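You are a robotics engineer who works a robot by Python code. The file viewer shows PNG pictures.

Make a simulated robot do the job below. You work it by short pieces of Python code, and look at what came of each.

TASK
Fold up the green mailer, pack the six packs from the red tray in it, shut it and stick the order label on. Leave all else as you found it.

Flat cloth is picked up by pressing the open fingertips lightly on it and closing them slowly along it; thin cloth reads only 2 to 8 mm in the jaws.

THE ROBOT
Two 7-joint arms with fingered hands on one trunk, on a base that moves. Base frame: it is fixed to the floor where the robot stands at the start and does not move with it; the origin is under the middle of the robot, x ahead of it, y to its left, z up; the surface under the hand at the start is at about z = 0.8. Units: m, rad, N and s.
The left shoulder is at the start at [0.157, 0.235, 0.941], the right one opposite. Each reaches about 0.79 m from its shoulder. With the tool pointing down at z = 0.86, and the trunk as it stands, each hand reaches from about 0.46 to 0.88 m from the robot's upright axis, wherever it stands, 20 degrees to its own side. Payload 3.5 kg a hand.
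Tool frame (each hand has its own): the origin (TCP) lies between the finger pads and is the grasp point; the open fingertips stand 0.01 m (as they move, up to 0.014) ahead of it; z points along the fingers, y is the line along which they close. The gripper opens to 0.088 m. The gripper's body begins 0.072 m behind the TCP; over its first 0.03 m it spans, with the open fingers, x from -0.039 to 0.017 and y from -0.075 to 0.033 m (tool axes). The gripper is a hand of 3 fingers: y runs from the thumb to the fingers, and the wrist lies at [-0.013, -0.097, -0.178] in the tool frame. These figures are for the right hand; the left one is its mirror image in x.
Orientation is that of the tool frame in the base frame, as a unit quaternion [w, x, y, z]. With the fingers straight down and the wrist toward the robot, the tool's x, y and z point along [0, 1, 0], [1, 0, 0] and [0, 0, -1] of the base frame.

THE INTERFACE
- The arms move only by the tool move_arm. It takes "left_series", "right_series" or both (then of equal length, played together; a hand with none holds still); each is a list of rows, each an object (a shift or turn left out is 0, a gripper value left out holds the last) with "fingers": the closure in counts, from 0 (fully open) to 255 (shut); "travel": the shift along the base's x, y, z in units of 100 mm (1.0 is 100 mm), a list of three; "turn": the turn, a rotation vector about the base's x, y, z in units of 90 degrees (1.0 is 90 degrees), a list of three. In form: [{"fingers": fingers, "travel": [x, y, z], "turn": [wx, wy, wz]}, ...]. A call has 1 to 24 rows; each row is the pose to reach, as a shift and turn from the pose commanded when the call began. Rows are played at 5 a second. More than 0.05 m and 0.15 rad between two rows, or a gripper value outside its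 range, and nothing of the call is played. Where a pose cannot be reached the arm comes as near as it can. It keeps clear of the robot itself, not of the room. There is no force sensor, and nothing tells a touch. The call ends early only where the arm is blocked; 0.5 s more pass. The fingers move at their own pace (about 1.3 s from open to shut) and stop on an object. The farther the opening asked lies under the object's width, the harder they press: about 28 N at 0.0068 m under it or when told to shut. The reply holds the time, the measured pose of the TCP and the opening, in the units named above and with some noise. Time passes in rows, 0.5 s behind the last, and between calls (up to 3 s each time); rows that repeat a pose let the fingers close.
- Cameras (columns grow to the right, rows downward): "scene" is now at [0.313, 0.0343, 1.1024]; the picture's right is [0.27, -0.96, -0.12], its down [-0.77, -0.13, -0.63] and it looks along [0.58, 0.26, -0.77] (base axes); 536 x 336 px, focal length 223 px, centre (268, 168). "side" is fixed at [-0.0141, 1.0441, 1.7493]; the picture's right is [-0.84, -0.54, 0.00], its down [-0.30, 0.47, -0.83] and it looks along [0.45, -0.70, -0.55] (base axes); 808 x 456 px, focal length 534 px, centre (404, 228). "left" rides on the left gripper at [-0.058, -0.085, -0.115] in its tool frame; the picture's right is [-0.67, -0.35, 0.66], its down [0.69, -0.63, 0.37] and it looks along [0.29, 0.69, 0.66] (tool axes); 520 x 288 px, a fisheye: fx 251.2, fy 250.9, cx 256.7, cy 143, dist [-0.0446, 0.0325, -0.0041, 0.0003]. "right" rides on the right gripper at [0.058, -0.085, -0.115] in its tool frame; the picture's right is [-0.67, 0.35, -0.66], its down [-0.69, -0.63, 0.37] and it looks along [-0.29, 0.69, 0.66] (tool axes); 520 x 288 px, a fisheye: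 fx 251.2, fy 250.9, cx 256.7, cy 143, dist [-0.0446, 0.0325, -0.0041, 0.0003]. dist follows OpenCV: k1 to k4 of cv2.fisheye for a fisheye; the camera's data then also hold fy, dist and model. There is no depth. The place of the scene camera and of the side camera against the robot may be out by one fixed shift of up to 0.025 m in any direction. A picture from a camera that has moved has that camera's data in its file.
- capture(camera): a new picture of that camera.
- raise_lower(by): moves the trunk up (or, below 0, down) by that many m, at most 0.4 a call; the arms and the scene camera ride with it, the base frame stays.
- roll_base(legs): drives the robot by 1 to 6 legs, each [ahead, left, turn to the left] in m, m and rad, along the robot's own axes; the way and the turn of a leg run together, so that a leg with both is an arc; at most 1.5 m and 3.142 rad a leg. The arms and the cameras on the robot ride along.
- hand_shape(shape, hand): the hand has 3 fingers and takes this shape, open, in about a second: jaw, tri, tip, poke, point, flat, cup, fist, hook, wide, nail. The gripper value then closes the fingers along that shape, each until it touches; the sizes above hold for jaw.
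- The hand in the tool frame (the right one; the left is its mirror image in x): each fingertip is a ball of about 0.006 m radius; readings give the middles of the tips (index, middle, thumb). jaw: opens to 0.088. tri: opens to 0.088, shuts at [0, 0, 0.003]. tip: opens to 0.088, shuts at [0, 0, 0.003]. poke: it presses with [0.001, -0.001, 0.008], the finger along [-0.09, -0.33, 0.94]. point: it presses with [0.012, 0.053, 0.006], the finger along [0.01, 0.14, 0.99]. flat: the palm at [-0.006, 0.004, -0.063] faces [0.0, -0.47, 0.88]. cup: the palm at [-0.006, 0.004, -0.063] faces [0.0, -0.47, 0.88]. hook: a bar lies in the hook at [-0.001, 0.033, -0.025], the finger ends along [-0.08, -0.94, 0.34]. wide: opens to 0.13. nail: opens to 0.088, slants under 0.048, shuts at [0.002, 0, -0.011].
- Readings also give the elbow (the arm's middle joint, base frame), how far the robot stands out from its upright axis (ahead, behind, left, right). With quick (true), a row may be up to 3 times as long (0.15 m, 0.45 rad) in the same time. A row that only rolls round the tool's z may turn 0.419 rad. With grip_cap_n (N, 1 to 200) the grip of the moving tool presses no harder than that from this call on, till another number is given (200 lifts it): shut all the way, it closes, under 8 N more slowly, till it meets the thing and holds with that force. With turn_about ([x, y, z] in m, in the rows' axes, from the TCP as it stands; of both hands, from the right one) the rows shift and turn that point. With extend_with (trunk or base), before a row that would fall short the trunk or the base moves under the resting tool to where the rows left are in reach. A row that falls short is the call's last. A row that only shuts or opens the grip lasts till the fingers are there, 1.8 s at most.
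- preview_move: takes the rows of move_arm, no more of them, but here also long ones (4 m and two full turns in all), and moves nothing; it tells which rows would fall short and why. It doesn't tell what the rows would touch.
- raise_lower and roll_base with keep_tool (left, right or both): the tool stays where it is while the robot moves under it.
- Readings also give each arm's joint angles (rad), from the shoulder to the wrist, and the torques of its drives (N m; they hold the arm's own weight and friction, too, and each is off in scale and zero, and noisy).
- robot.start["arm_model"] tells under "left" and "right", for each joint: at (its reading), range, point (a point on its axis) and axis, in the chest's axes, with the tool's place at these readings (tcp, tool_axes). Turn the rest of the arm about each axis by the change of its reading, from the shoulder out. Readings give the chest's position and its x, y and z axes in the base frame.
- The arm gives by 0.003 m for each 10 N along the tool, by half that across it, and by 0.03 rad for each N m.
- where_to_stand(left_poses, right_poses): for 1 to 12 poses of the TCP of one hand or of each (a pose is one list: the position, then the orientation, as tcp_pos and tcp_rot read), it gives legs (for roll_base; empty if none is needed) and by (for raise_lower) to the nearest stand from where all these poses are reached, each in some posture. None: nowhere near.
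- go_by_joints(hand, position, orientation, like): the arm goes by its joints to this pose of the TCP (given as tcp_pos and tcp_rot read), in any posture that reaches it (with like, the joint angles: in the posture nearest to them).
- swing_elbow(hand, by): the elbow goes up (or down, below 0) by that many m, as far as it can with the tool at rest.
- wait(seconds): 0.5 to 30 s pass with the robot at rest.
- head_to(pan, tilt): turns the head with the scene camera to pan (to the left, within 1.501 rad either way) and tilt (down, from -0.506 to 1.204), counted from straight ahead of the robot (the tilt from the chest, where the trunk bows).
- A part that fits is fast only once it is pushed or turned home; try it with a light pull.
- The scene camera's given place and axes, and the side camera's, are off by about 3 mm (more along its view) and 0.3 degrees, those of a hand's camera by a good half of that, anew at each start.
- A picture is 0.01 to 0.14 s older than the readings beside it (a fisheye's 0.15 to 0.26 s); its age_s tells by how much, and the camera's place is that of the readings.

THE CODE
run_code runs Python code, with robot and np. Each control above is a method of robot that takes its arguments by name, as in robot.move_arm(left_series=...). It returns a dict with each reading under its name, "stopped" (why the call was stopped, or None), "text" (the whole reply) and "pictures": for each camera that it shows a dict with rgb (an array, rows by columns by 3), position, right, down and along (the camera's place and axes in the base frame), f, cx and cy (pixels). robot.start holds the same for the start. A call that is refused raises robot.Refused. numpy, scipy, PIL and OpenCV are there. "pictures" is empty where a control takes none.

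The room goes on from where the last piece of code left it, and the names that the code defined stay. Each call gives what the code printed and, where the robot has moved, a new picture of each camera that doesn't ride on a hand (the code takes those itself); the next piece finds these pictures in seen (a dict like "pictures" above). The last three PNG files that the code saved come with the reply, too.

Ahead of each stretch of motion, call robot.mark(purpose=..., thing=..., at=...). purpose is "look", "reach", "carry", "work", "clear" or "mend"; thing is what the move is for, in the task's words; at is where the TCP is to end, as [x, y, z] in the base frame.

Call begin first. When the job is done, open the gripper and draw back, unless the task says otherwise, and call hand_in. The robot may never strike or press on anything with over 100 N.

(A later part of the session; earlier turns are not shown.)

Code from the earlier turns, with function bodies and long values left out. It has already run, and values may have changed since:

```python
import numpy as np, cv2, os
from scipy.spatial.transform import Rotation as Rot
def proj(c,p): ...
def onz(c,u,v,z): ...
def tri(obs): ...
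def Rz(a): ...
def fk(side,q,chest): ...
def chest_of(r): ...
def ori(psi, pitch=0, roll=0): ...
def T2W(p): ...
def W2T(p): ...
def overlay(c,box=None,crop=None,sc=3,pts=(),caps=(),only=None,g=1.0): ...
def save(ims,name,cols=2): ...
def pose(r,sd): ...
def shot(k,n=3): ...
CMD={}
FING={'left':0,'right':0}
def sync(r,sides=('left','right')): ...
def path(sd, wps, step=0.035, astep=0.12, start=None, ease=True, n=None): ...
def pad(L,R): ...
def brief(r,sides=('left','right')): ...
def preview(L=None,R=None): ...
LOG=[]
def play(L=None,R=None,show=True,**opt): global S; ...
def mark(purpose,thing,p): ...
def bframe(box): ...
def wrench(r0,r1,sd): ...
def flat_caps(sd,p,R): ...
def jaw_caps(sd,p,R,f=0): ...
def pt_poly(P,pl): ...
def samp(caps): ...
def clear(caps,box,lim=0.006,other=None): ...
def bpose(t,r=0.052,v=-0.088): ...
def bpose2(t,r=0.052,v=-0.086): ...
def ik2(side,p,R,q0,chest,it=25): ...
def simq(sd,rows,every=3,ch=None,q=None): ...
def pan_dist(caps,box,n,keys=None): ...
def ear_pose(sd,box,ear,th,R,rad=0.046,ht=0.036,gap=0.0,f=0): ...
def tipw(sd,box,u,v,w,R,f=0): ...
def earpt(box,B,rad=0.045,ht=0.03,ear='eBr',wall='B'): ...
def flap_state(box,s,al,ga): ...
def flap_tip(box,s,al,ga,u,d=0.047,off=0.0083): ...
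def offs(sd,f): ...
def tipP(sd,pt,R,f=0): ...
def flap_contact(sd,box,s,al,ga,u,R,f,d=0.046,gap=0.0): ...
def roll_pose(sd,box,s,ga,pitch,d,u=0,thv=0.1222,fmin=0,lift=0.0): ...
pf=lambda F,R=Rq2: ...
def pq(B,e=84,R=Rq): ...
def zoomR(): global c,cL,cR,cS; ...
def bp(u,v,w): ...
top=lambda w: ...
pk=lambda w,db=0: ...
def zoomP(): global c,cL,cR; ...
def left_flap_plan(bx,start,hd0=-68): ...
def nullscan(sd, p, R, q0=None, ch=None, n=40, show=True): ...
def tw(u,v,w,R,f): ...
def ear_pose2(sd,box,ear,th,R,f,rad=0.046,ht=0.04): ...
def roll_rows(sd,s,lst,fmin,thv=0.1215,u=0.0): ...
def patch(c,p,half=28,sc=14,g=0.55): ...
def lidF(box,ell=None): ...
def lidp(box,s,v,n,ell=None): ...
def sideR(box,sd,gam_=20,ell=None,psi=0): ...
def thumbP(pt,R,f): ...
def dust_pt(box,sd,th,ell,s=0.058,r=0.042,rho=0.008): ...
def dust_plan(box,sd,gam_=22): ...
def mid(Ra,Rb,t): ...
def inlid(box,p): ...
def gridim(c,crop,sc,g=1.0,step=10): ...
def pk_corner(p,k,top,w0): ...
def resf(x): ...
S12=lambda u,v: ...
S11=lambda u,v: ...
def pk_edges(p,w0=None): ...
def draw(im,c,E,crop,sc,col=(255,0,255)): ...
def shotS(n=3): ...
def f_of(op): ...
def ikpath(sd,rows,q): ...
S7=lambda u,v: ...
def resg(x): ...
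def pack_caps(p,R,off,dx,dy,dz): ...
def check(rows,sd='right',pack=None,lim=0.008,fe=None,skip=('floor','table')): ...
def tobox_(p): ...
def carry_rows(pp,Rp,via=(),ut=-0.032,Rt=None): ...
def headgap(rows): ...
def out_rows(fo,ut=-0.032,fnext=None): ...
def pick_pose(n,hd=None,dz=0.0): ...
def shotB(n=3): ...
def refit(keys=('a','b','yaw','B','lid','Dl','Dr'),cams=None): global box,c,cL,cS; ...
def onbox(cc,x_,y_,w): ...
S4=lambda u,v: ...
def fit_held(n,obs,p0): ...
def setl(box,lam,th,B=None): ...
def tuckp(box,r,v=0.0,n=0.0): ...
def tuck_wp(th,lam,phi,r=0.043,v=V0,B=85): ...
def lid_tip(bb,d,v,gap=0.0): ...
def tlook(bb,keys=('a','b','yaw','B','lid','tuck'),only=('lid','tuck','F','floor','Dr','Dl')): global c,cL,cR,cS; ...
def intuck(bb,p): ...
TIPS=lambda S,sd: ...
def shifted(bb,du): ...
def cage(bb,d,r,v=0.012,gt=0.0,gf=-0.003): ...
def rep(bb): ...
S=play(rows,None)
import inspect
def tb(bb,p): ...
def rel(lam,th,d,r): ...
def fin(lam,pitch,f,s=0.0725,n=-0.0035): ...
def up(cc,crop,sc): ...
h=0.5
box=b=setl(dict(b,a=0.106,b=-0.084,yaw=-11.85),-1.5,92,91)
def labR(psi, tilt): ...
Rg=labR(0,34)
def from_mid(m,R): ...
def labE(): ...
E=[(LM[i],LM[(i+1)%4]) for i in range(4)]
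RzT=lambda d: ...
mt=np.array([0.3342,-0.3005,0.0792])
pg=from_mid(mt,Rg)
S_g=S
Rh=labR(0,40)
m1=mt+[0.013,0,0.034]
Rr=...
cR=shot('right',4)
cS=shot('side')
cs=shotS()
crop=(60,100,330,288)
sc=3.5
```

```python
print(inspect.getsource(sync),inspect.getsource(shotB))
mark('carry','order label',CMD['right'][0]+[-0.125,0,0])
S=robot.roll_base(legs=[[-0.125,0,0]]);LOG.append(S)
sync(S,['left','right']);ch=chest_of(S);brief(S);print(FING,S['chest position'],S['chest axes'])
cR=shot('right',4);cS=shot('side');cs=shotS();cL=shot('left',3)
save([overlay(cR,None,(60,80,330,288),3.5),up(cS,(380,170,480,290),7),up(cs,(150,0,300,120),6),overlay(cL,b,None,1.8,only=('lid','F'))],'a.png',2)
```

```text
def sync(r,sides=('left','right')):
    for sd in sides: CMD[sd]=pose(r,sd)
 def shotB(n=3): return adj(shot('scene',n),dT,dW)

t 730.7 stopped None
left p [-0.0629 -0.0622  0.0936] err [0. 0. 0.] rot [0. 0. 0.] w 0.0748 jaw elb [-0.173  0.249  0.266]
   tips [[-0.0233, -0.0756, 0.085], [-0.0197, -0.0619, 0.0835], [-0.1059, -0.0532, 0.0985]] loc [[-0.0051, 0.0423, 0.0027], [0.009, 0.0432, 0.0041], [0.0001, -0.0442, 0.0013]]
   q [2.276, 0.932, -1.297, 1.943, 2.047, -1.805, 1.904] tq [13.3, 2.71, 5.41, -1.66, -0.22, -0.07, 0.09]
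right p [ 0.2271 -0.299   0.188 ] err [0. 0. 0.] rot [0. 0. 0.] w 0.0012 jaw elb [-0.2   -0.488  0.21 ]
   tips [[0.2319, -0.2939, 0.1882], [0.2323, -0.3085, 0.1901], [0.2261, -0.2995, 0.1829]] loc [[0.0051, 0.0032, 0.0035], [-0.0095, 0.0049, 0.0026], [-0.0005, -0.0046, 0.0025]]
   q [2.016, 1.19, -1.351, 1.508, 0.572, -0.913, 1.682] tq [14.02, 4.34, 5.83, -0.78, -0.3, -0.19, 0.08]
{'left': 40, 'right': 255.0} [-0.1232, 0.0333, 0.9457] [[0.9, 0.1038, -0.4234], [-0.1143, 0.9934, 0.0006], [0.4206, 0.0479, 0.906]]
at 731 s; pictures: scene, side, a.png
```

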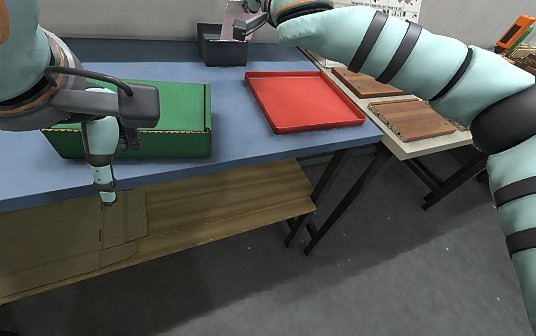

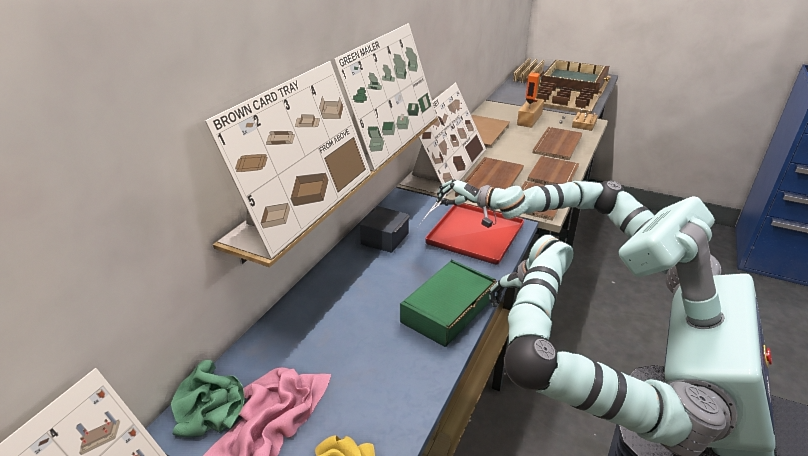

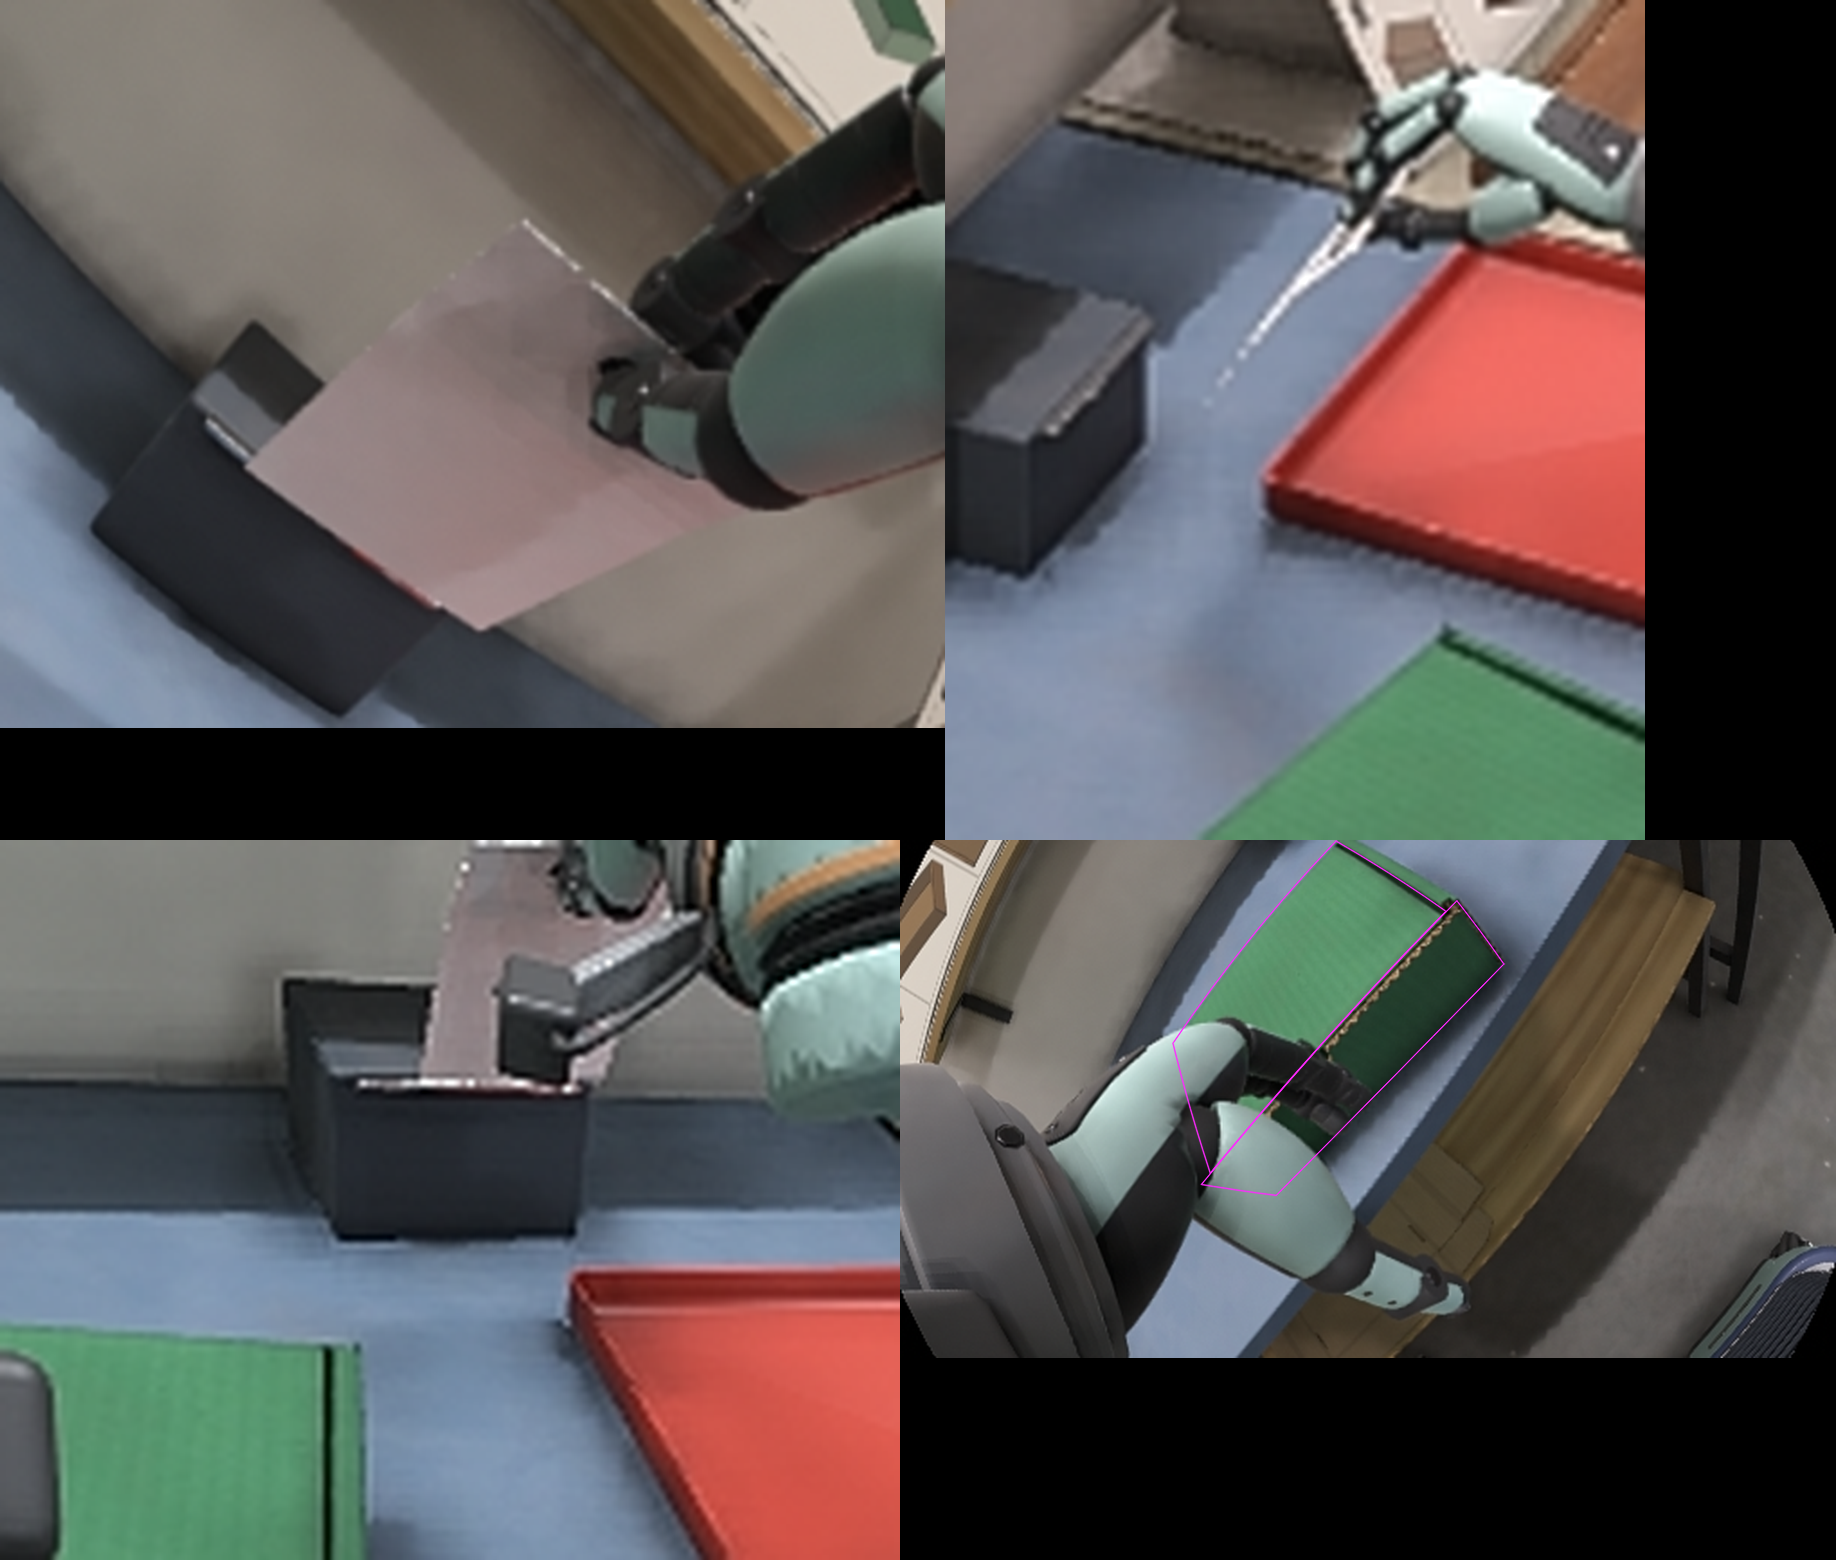

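```python
O={'nL':[(cR,210,142.9),(cs,228.3,1.3)],'fL':[(cR,130,213.4),(cs,219.7,40.3),(cS,417.4,227.9)],'fR':[(cR,197.4,260.3),(cs,250.5,40.5)]}
pr,Rr_=pose(S,'right');HC={}
for k,o_ in O.items():
    p,e=tri([(c_,u-h,v-h) for c_,u,v in o_]);p=W2T(p);HC[k]=Rr_.T@(p-pr);print(k,p.round(4),(p-pr).round(4),HC[k].round(4),np.round(np.array(e)*1000,1))
print(np.linalg.norm(HC['nL']-HC['fL']),np.linalg.norm(HC['fR']-HC['fL']))
from scipy.optimize import least_squares
def lab_pts(x):
    R=Rot.from_rotvec(x[3:6]).as_matrix();return {k:pr+Rr_@(x[:3]+R@np.array(v)) for k,v in {'nL':(.0378,0,0),'nR':(-.0378,0,0),'fL':(.0378,0,.1165),'fR':(-.0378,0,.1165)}.items()}
def res(x):
    P=lab_pts(x);r=[]
    for k,o_ in O.items():
        for c_,u,v in o_: r+=list((proj(c_,T2W(P[k])[None])[0]-[u,v])*(1 if c_ is cR else 0.4))
    return r
x=least_squares(res,[0,0,-0.01,0,0,0]).x;print(x[:3].round(4),np.degrees(x[3:]).round(1),np.round(res(x),1))
for k,p in lab_pts(x).items(): print(k,(p-pr).round(4))
```

```text
nL [ 0.2145 -0.2595  0.193 ] [-0.0127  0.0395  0.005 ] [ 0.0395 -0.0044 -0.0129] [1.1 1.1]
fL [ 0.2833 -0.2618  0.0998] [ 0.0561  0.0372 -0.0882] [ 0.0371 -0.0316  0.0997] [0.8 1.3 1.9]
fR [ 0.293  -0.3409  0.0976] [ 0.0658 -0.042  -0.0904] [-0.042  -0.027   0.1085] [1. 1.]
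0.11584652239790844 0.07974266530222643
[ 0.0007 -0.0034 -0.0149] [13.7 -0.6 -2.6] [-0.1  0.   0.4 -0.3 -0.   0.   0.1 -0.2  0.   0.1 -0.1  0.1  0.  -0.6]
nL [-0.0146  0.0384  0.0055]
nR [-0.0127 -0.0371  0.0083]
fL [ 0.0544  0.0367 -0.0883]
fR [ 0.0564 -0.0388 -0.0855]
at 731 s; pictures: none, as the robot has not moved
```

```python
XL=x.copy();RLh=Rot.from_rotvec(XL[3:]).as_matrix()
def handR(hang): return RzT(b['yaw'])@labR(0,hang)@RLh.T
far_h=XL[:3]+RLh@np.array([0,0,0.1165])
Rp=handR(39);V0=-0.006
ph=bp(0.0585,V0,0.0665+0.022)-Rp@far_h;print('hover',ph.round(4),tb(b,ph).round(4),(Rp@far_h).round(4))
p0,R0_=CMD['right']
Rr=path('right',[(np.array([0.16,-0.225,0.19]),mid(R0_,Rp,0.5),255),(ph+[0.008,-0.03,0.012],mid(R0_,Rp,0.92),255),(ph,Rp,255,0.02)],step=0.03)
Rw=ori(-70,-10);pw=tipP('left',bp(0.04,0.085,0.105),Rw,40)
pl,Rl=CMD['left']
L=path('left',[(np.array([0.0,-0.005,0.122]),mid(Rl,Rw,0.35),40),(np.array([0.09,0.035,0.122]),mid(Rl,Rw,0.8),40),(pw,Rw,40)],step=0.035)
print(len(L),len(Rr))
def segd(a0,a1,b0,b1):
    A=np.linspace(a0,a1,7);B=np.linspace(b0,b1,7);return np.linalg.norm(A[:,None]-B[None],axis=2).min()
def hh(l,r):
    A=jaw_caps('left',*l);B=jaw_caps('right',*r);return min((segd(a[0],a[1],b_[0],b_[1])-max(a[2:])-max(b_[2:]),ka,kb) for ka,a in A.items() for kb,b_ in B.items())
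(L2,R2),n=pad(L,Rr)
print([round(hh(l,r)[0],3) for l,r in zip(L2,R2)])
check(L,'left',lim=0.015);check(Rr,'right',lim=0.015)
print([round((p+R@far_h)[2],3) for p,R,f in Rr])
print(ikpath('left',L,np.array(S['left_joint angles']))[1]);q,s=ikpath('right',Rr,np.array(S['right_joint angles']));print(s,W2T(fk('right',q,ch)[2][3]).round(3))
c=shotB();print(headgap(Rr))
pe=bp(-0.037,V0,0.093);q,s=ikpath('right',path('right',[(pe,Rp)],start=Rr[-1]),q);print(s,W2T(fk('right',q,ch)[2][3]).round(3))
lp=(tipP('left',bp(0.04,V0,0.07),Rw,40),Rw,40);print(hh(lp,(pe,Rp,255)),ikpath('left',L+path('left',[lp],start=L[-1]),np.array(S['left_joint angles']))[1])
x_=preview(L,Rr)
```

```text
hover [ 0.0879 -0.0871  0.1585] [-0.0171 -0.0068  0.1572] [ 0.0741 -0.0148 -0.07  ]
10 11
[np.float64(0.155), np.float64(0.132), np.float64(0.109), np.float64(0.093), np.float64(0.086), np.float64(0.089), np.float64(0.101), np.float64(0.097), np.float64(0.084), np.float64(0.077), np.float64(0.073)]
[np.float64(0.102), np.float64(0.105), np.float64(0.108), np.float64(0.111), np.float64(0.111), np.float64(0.109), np.float64(0.105), np.float64(0.101), np.float64(0.097), np.float64(0.091), np.float64(0.088)]
margin 0.19 j4 elbow 0.200 err 0.0502 q [ 2.2   0.49 -0.87  0.23  2.21 -1.97 -0.29]
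margin 0.59 j6 elbow 0.130 err 0.0001 q [ 1.88  0.58 -1.22  1.78  0.56 -2.28  2.32] [-0.133 -0.34   0.13 ]
0.167
margin 0.49 j6 elbow 0.082 err 0.0000 q [ 1.74  0.53 -1.27  1.81  0.47 -2.37  2.43] [-0.139 -0.337  0.082]
(np.float64(0.04968409612898236), 'th1', 'i2') margin 0.19 j4 elbow 0.197 err 0.0502 q [ 2.11  0.43 -0.91  0.49  2.14 -1.81 -0.11]
PREVIEW 11 left hand would fall short: row 10, 11 (row 10: the arm is stretched; short by 0.005 m and 0.017 rad; no clear posture reaches the last pose from here; it does with the base 0.1 m ahead and 0.0 to the left; it does with the tool turned by [0.227, -0.454, -0.087] rad about the base axes; with extend_with the robot looks for a place from which the rows are in reach)
left fingertips at the last pose, as now bent (base frame): [[0.513, 0.176, 0.905], [0.526, 0.182, 0.905], [0.479, 0.255, 0.921]]
right fingertips at the last pose, as now bent (base frame): [[0.459, 0.099, 0.961], [0.458, 0.085, 0.962], [0.454, 0.095, 0.954]]
at 731 s; pictures: scene, side
```

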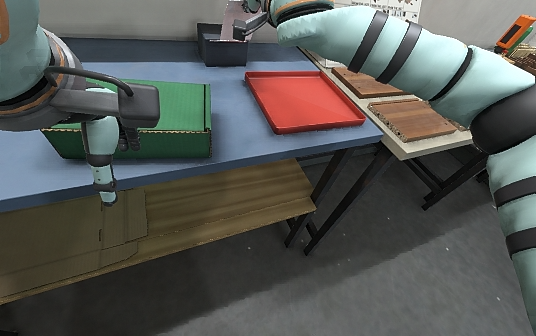

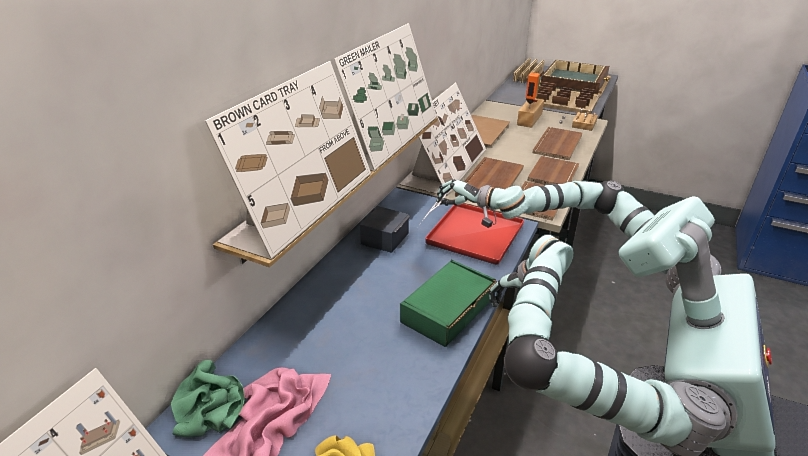

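```python
Rw=ori(-58,-4);pw=tipP('left',bp(0.035,0.075,0.098),Rw,40)
L=path('left',[(np.array([-0.005,-0.01,0.112]),mid(Rl,Rw,0.35),40),(np.array([0.08,0.025,0.11]),mid(Rl,Rw,0.8),40),(pw,Rw,40)],step=0.035)
(L2,R2),n=pad(L,Rr)
print([round(float(hh(l,r)[0]),3) for l,r in zip(L2,R2)])
check(L,'left',lim=0.015)
print(ikpath('left',L,np.array(S['left_joint angles']))[1])
lp=(tipP('left',bp(0.042,V0+0.004,0.07),Rw,40),Rw,40);print(hh(lp,(pe,Rp,255)),ikpath('left',L+path('left',[lp],start=L[-1]),np.array(S['left_joint angles']))[1])
print({k:tb(b,v[1]).round(3).tolist() for k,v in jaw_caps('left',*lp).items()})
x_=preview(L,Rr)
```

```text
[0.156, 0.136, 0.117, 0.106, 0.105, 0.113, 0.108, 0.096, 0.08, 0.069, 0.064]
margin 0.59 j4 elbow 0.184 err 0.0001 q [ 1.99  0.75 -0.89  0.91  2.13 -1.71  0.12]
(np.float64(0.03960400111091351), 'th1', 'i2') margin 0.59 j4 elbow 0.174 err 0.0001 q [ 1.99  0.62 -0.94  0.93  2.02 -1.6   0.2 ]
{'wrist': [-0.015, 0.073, 0.207], 'palm': [0.025, 0.016, 0.151], 'cam': [-0.07, 0.054, 0.215], 'i1': [0.039, -0.013, 0.106], 'i2': [0.037, -0.007, 0.069], 'm1': [0.054, -0.003, 0.106], 'm2': [0.047, 0.003, 0.068], 'th1': [-0.015, 0.054, 0.12], 'th2': [-0.019, 0.058, 0.076]}
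PREVIEW 11 every row is in reach
left fingertips at the last pose, as now bent (base frame): [[0.508, 0.165, 0.899], [0.519, 0.174, 0.898], [0.458, 0.236, 0.905]]
right fingertips at the last pose, as now bent (base frame): [[0.459, 0.099, 0.961], [0.458, 0.085, 0.962], [0.454, 0.095, 0.954]]
at 731 s; pictures: scene, side
```

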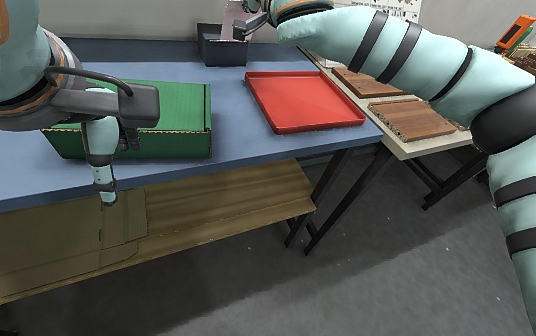

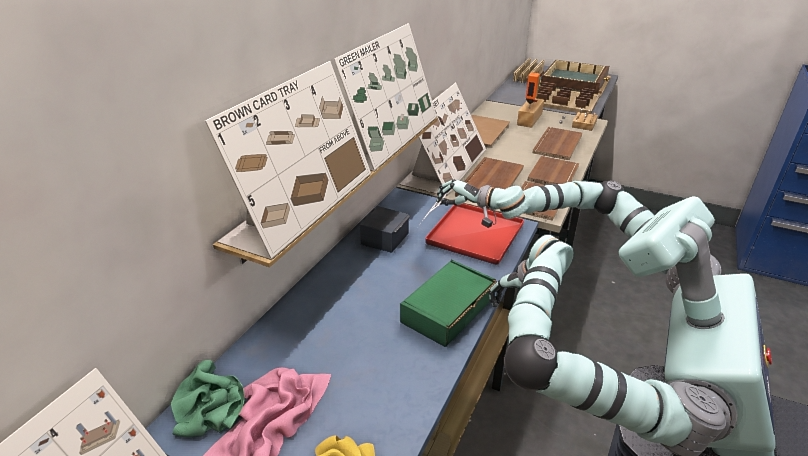

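```python
mark('carry','order label',Rr[-1][0])
play(L,Rr)
cR=shot('right',4);cS=shot('side');c=shotB();cL=shot('left',4)
pr,Rr_=pose(S,'right');P=lab_pts(XL);E=[(P[a],P[b_]) for a,b_ in (('nL','nR'),('nR','fR'),('fR','fL'),('fL','nL'))]
def both(cc,crop,sc,bb=None): return draw(overlay(cc,bb or b,crop,sc,only=('lid',)),cc,E,crop or (0,0),sc,(255,255,0))
save([both(cR,(60,80,330,288),3.5),both(cL,(160,0,520,288),2.6),both(c,(40,20,260,170),4.2),both(cS,(390,230,520,350),6)],'a.png',2)
```

```text
t 733.7 stopped None
left p [0.1313 0.0185 0.103 ] err [-0.1  1.3 -0.6] rot [0.1 0.1 0.3] w 0.0748 jaw elb [-0.144  0.223  0.19 ]
   tips [[0.1495, -0.0197, 0.0973], [0.1618, -0.0128, 0.0958], [0.1078, 0.0559, 0.1049]] loc [[-0.0051, 0.0423, 0.0027], [0.009, 0.0432, 0.0041], [0.0001, -0.0442, 0.0013]]
   q [1.99, 0.763, -0.897, 0.948, 2.133, -1.71, 0.148] tq [16.61, 4.34, 4.22, 1.09, 0.15, 0.27, 0.08]
right p [ 0.0864 -0.0863  0.1605] err [-1.5  0.8  2. ] rot [-0.1  0.4 -0.1] w 0.002 jaw elb [-0.135 -0.343  0.131]
   tips [[0.0919, -0.0824, 0.1621], [0.0882, -0.0958, 0.1618], [0.0858, -0.0852, 0.1541]] loc [[0.0051, 0.0032, 0.0035], [-0.0088, 0.0032, 0.0028], [0.0007, -0.0061, 0.0021]]
   q [1.876, 0.592, -1.196, 1.801, 0.564, -2.288, 2.304] tq [13.8, 4.02, 5.31, 0.03, -0.5, -0.43, 0.05]
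EXTRA ["left joints allow a turn about the tool's z of: [0.349, -2.094]", "right joints allow a turn about the tool's z of: [1.222, -1.92]"]
at 734 s; pictures: scene, side, a.png
```

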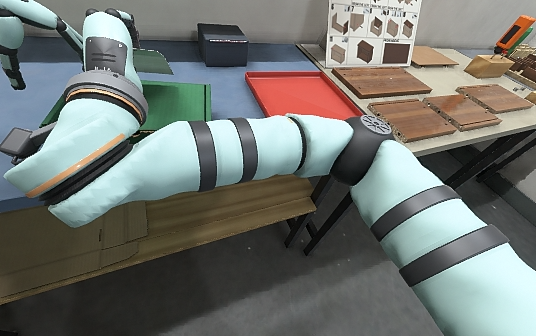

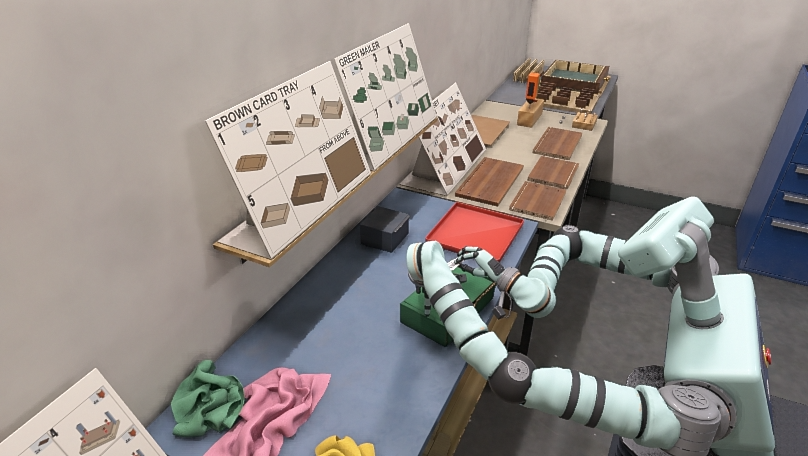

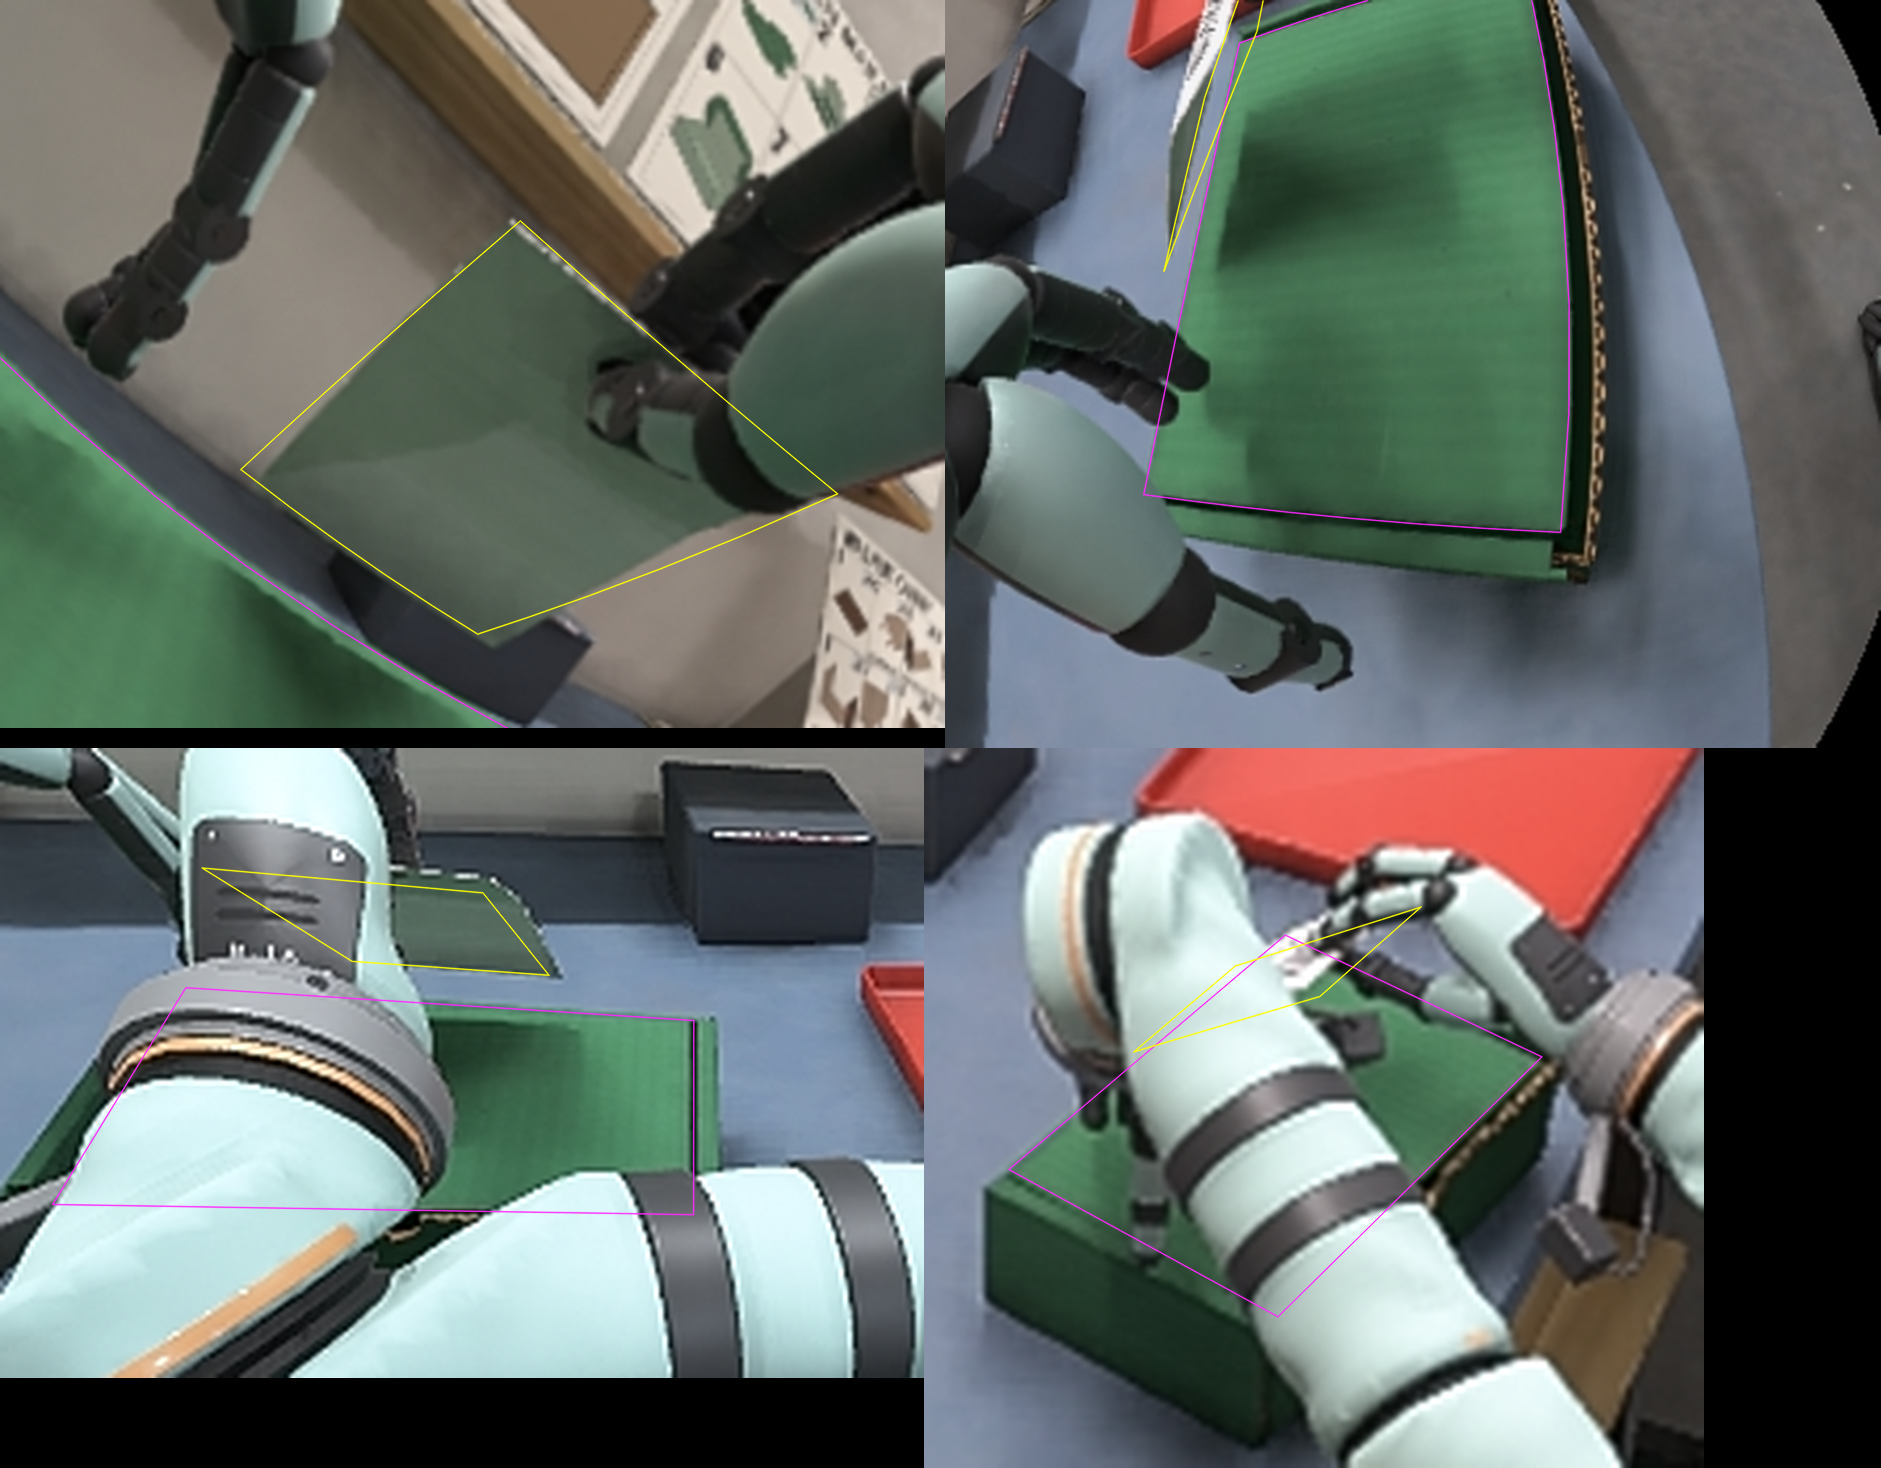

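```python
cR=shot('right',4);cL=shot('left',4)
save([gridim(cR,(120,130,230,280),5.5,0.7),gridim(cL,(230,0,320,120),7,0.8),gridim(c,(125,40,190,85),10,0.8)],'a.png',3)
```

```text
at 734 s; pictures: a.png
```

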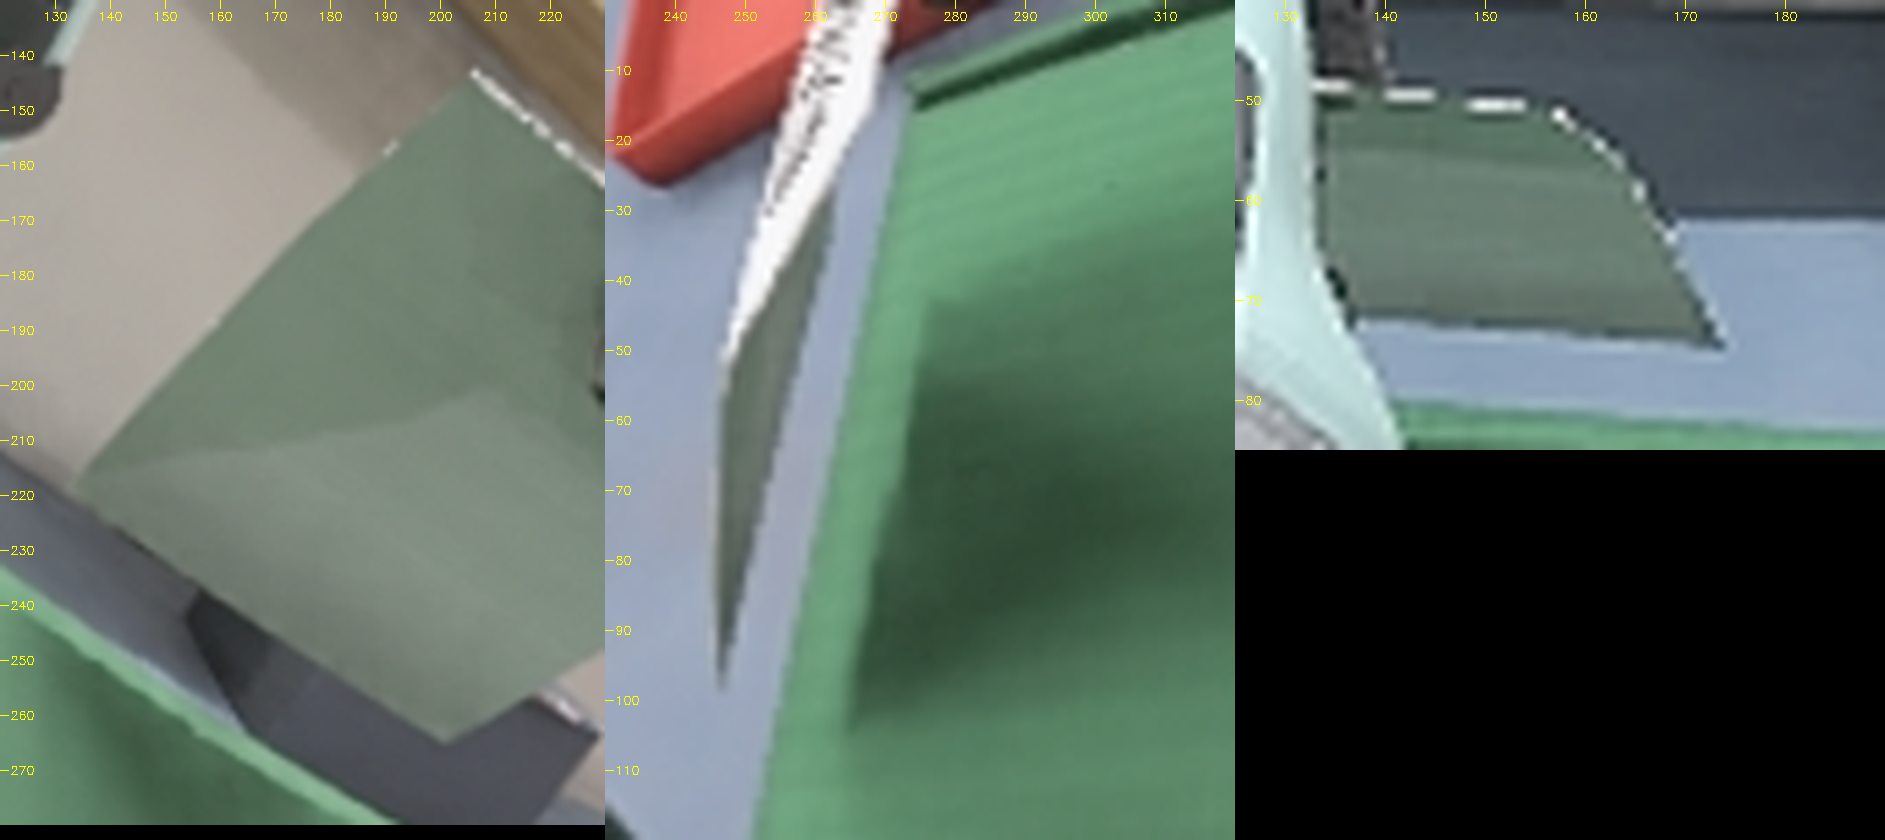

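```python
O={'fL':[(cR,133.5,218.5),(cL,246.5,99.5)],'fR':[(cR,201,265.3),(c,174,74.8),(cL,263.3,24)]}
F={}
for k,o_ in O.items():
    p,e=tri([(c_,u-h,v-h) for c_,u,v in o_]);F[k]=tb(b,W2T(p));print(k,F[k].round(4),np.round(np.array(e)*1000,1))
p,e=tri([(c_,u-h,v-h) for c_,u,v in O['fR'][:2]]);print(tb(b,W2T(p)).round(4),e)
print(np.linalg.norm(F['fL']-F['fR']),'tcp',tb(b,pr).round(4),'cmd',tb(b,CMD['right'][0]).round(4))
for k,p in lab_pts(XL).items(): print(k,tb(b,p).round(4))
# lid outline check from the left camera
for nm,(u,v) in {'backR':(274.3,15.5)}.items(): print(nm,tb(b,W2T(onz(cL,u-h,v-h,0.8+0.068))).round(4))
save([overlay(cL,b,(220,0,440,240),4,only=('lid',))],'a.png')
```

```text
fL [0.0558 0.027  0.0883] [0.2 0.2]
fR [ 0.0487 -0.0496  0.0931] [5.4 0.2 5.6]
[ 0.0559 -0.0486  0.0884] [0.000577078511947331, 0.0005770785119474783]
0.0770565193239814 tcp [-0.0188 -0.0063  0.1591] cmd [-0.0171 -0.0068  0.1572]
nL [-0.0336  0.0323  0.1624]
nR [-0.0337 -0.0433  0.1626]
fL [0.0565 0.0319 0.0885]
fR [ 0.0564 -0.0437  0.0888]
backR [ 0.0663 -0.1034  0.0666]
at 734 s; pictures: a.png
```

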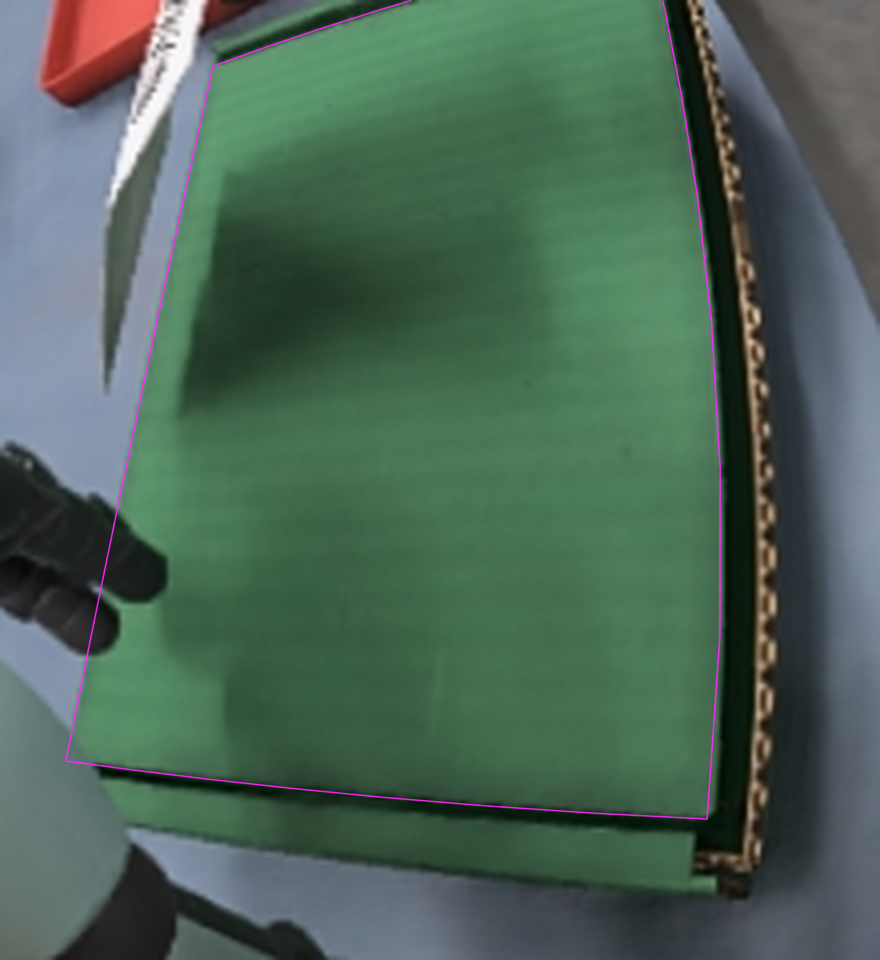

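```python
p0,R0_=CMD['right'];o,Rb=bframe(b)
D=[(0.0005,-0.010),(0.0003,-0.020),(-0.005,-0.028),(-0.011,-0.036),(-0.016,-0.044),(-0.020,-0.052),(-0.0225,-0.058),(-0.0235,-0.062)]
Rr=[(p0+Rb@np.array([du,0,dw]),R0_,255) for du,dw in D]
check(Rr,'right',lim=0.015)
mark('carry','order label',Rr[-1][0])
play(None,Rr)
cR=shot('right',4);cS=shot('side');c=shotB();cL=shot('left',4)
def rect(u1=0.056,vc=-0.0105,yaw=0,w=None):
    out=[]
    for du,dv in ((-0.1165,.0378),(-0.1165,-.0378),(0,-.0378),(0,.0378)):
        q=Rz(np.radians(yaw))@np.array([du,dv,0]);u=u1+q[0];out.append(lidp(b,0.0673-u,vc+q[1],-0.0018))
    return [(out[i],out[(i+1)%4]) for i in range(4)]
E=rect()
save([both(cR,(60,80,330,288),3.5),both(cL,(200,0,460,240),3.4),both(c,(40,40,260,170),4.2),both(cS,(390,230,520,350),6)],'a.png',2)
```

```text
6 [ 0.066 -0.082  0.101] th2-F:13
7 [ 0.065 -0.082  0.097] th1-F:15 th2-F:9 th2-lid:13 th2-tuck:14
t 735.7 stopped None
right p [ 0.0639 -0.0812  0.0964] err [-1.   1.1 -0.1] rot [-0.1  0.4 -0.1] w 0.0017 jaw elb [-0.144 -0.333  0.075]
   tips [[0.0694, -0.0773, 0.098], [0.0651, -0.0908, 0.1], [0.0625, -0.0801, 0.0898]] loc [[0.0051, 0.0032, 0.0035], [-0.009, 0.005, 0.0013], [0.0005, -0.0067, 0.0014]]
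   q [1.723, 0.525, -1.23, 1.845, 0.464, -2.395, 2.389] tq [12.57, 2.98, 5.49, 0.93, -0.45, -0.5, 0.02]
EXTRA ["right joints allow a turn about the tool's z of: [1.222, -2.094]"]
at 736 s; pictures: scene, side, a.png
```

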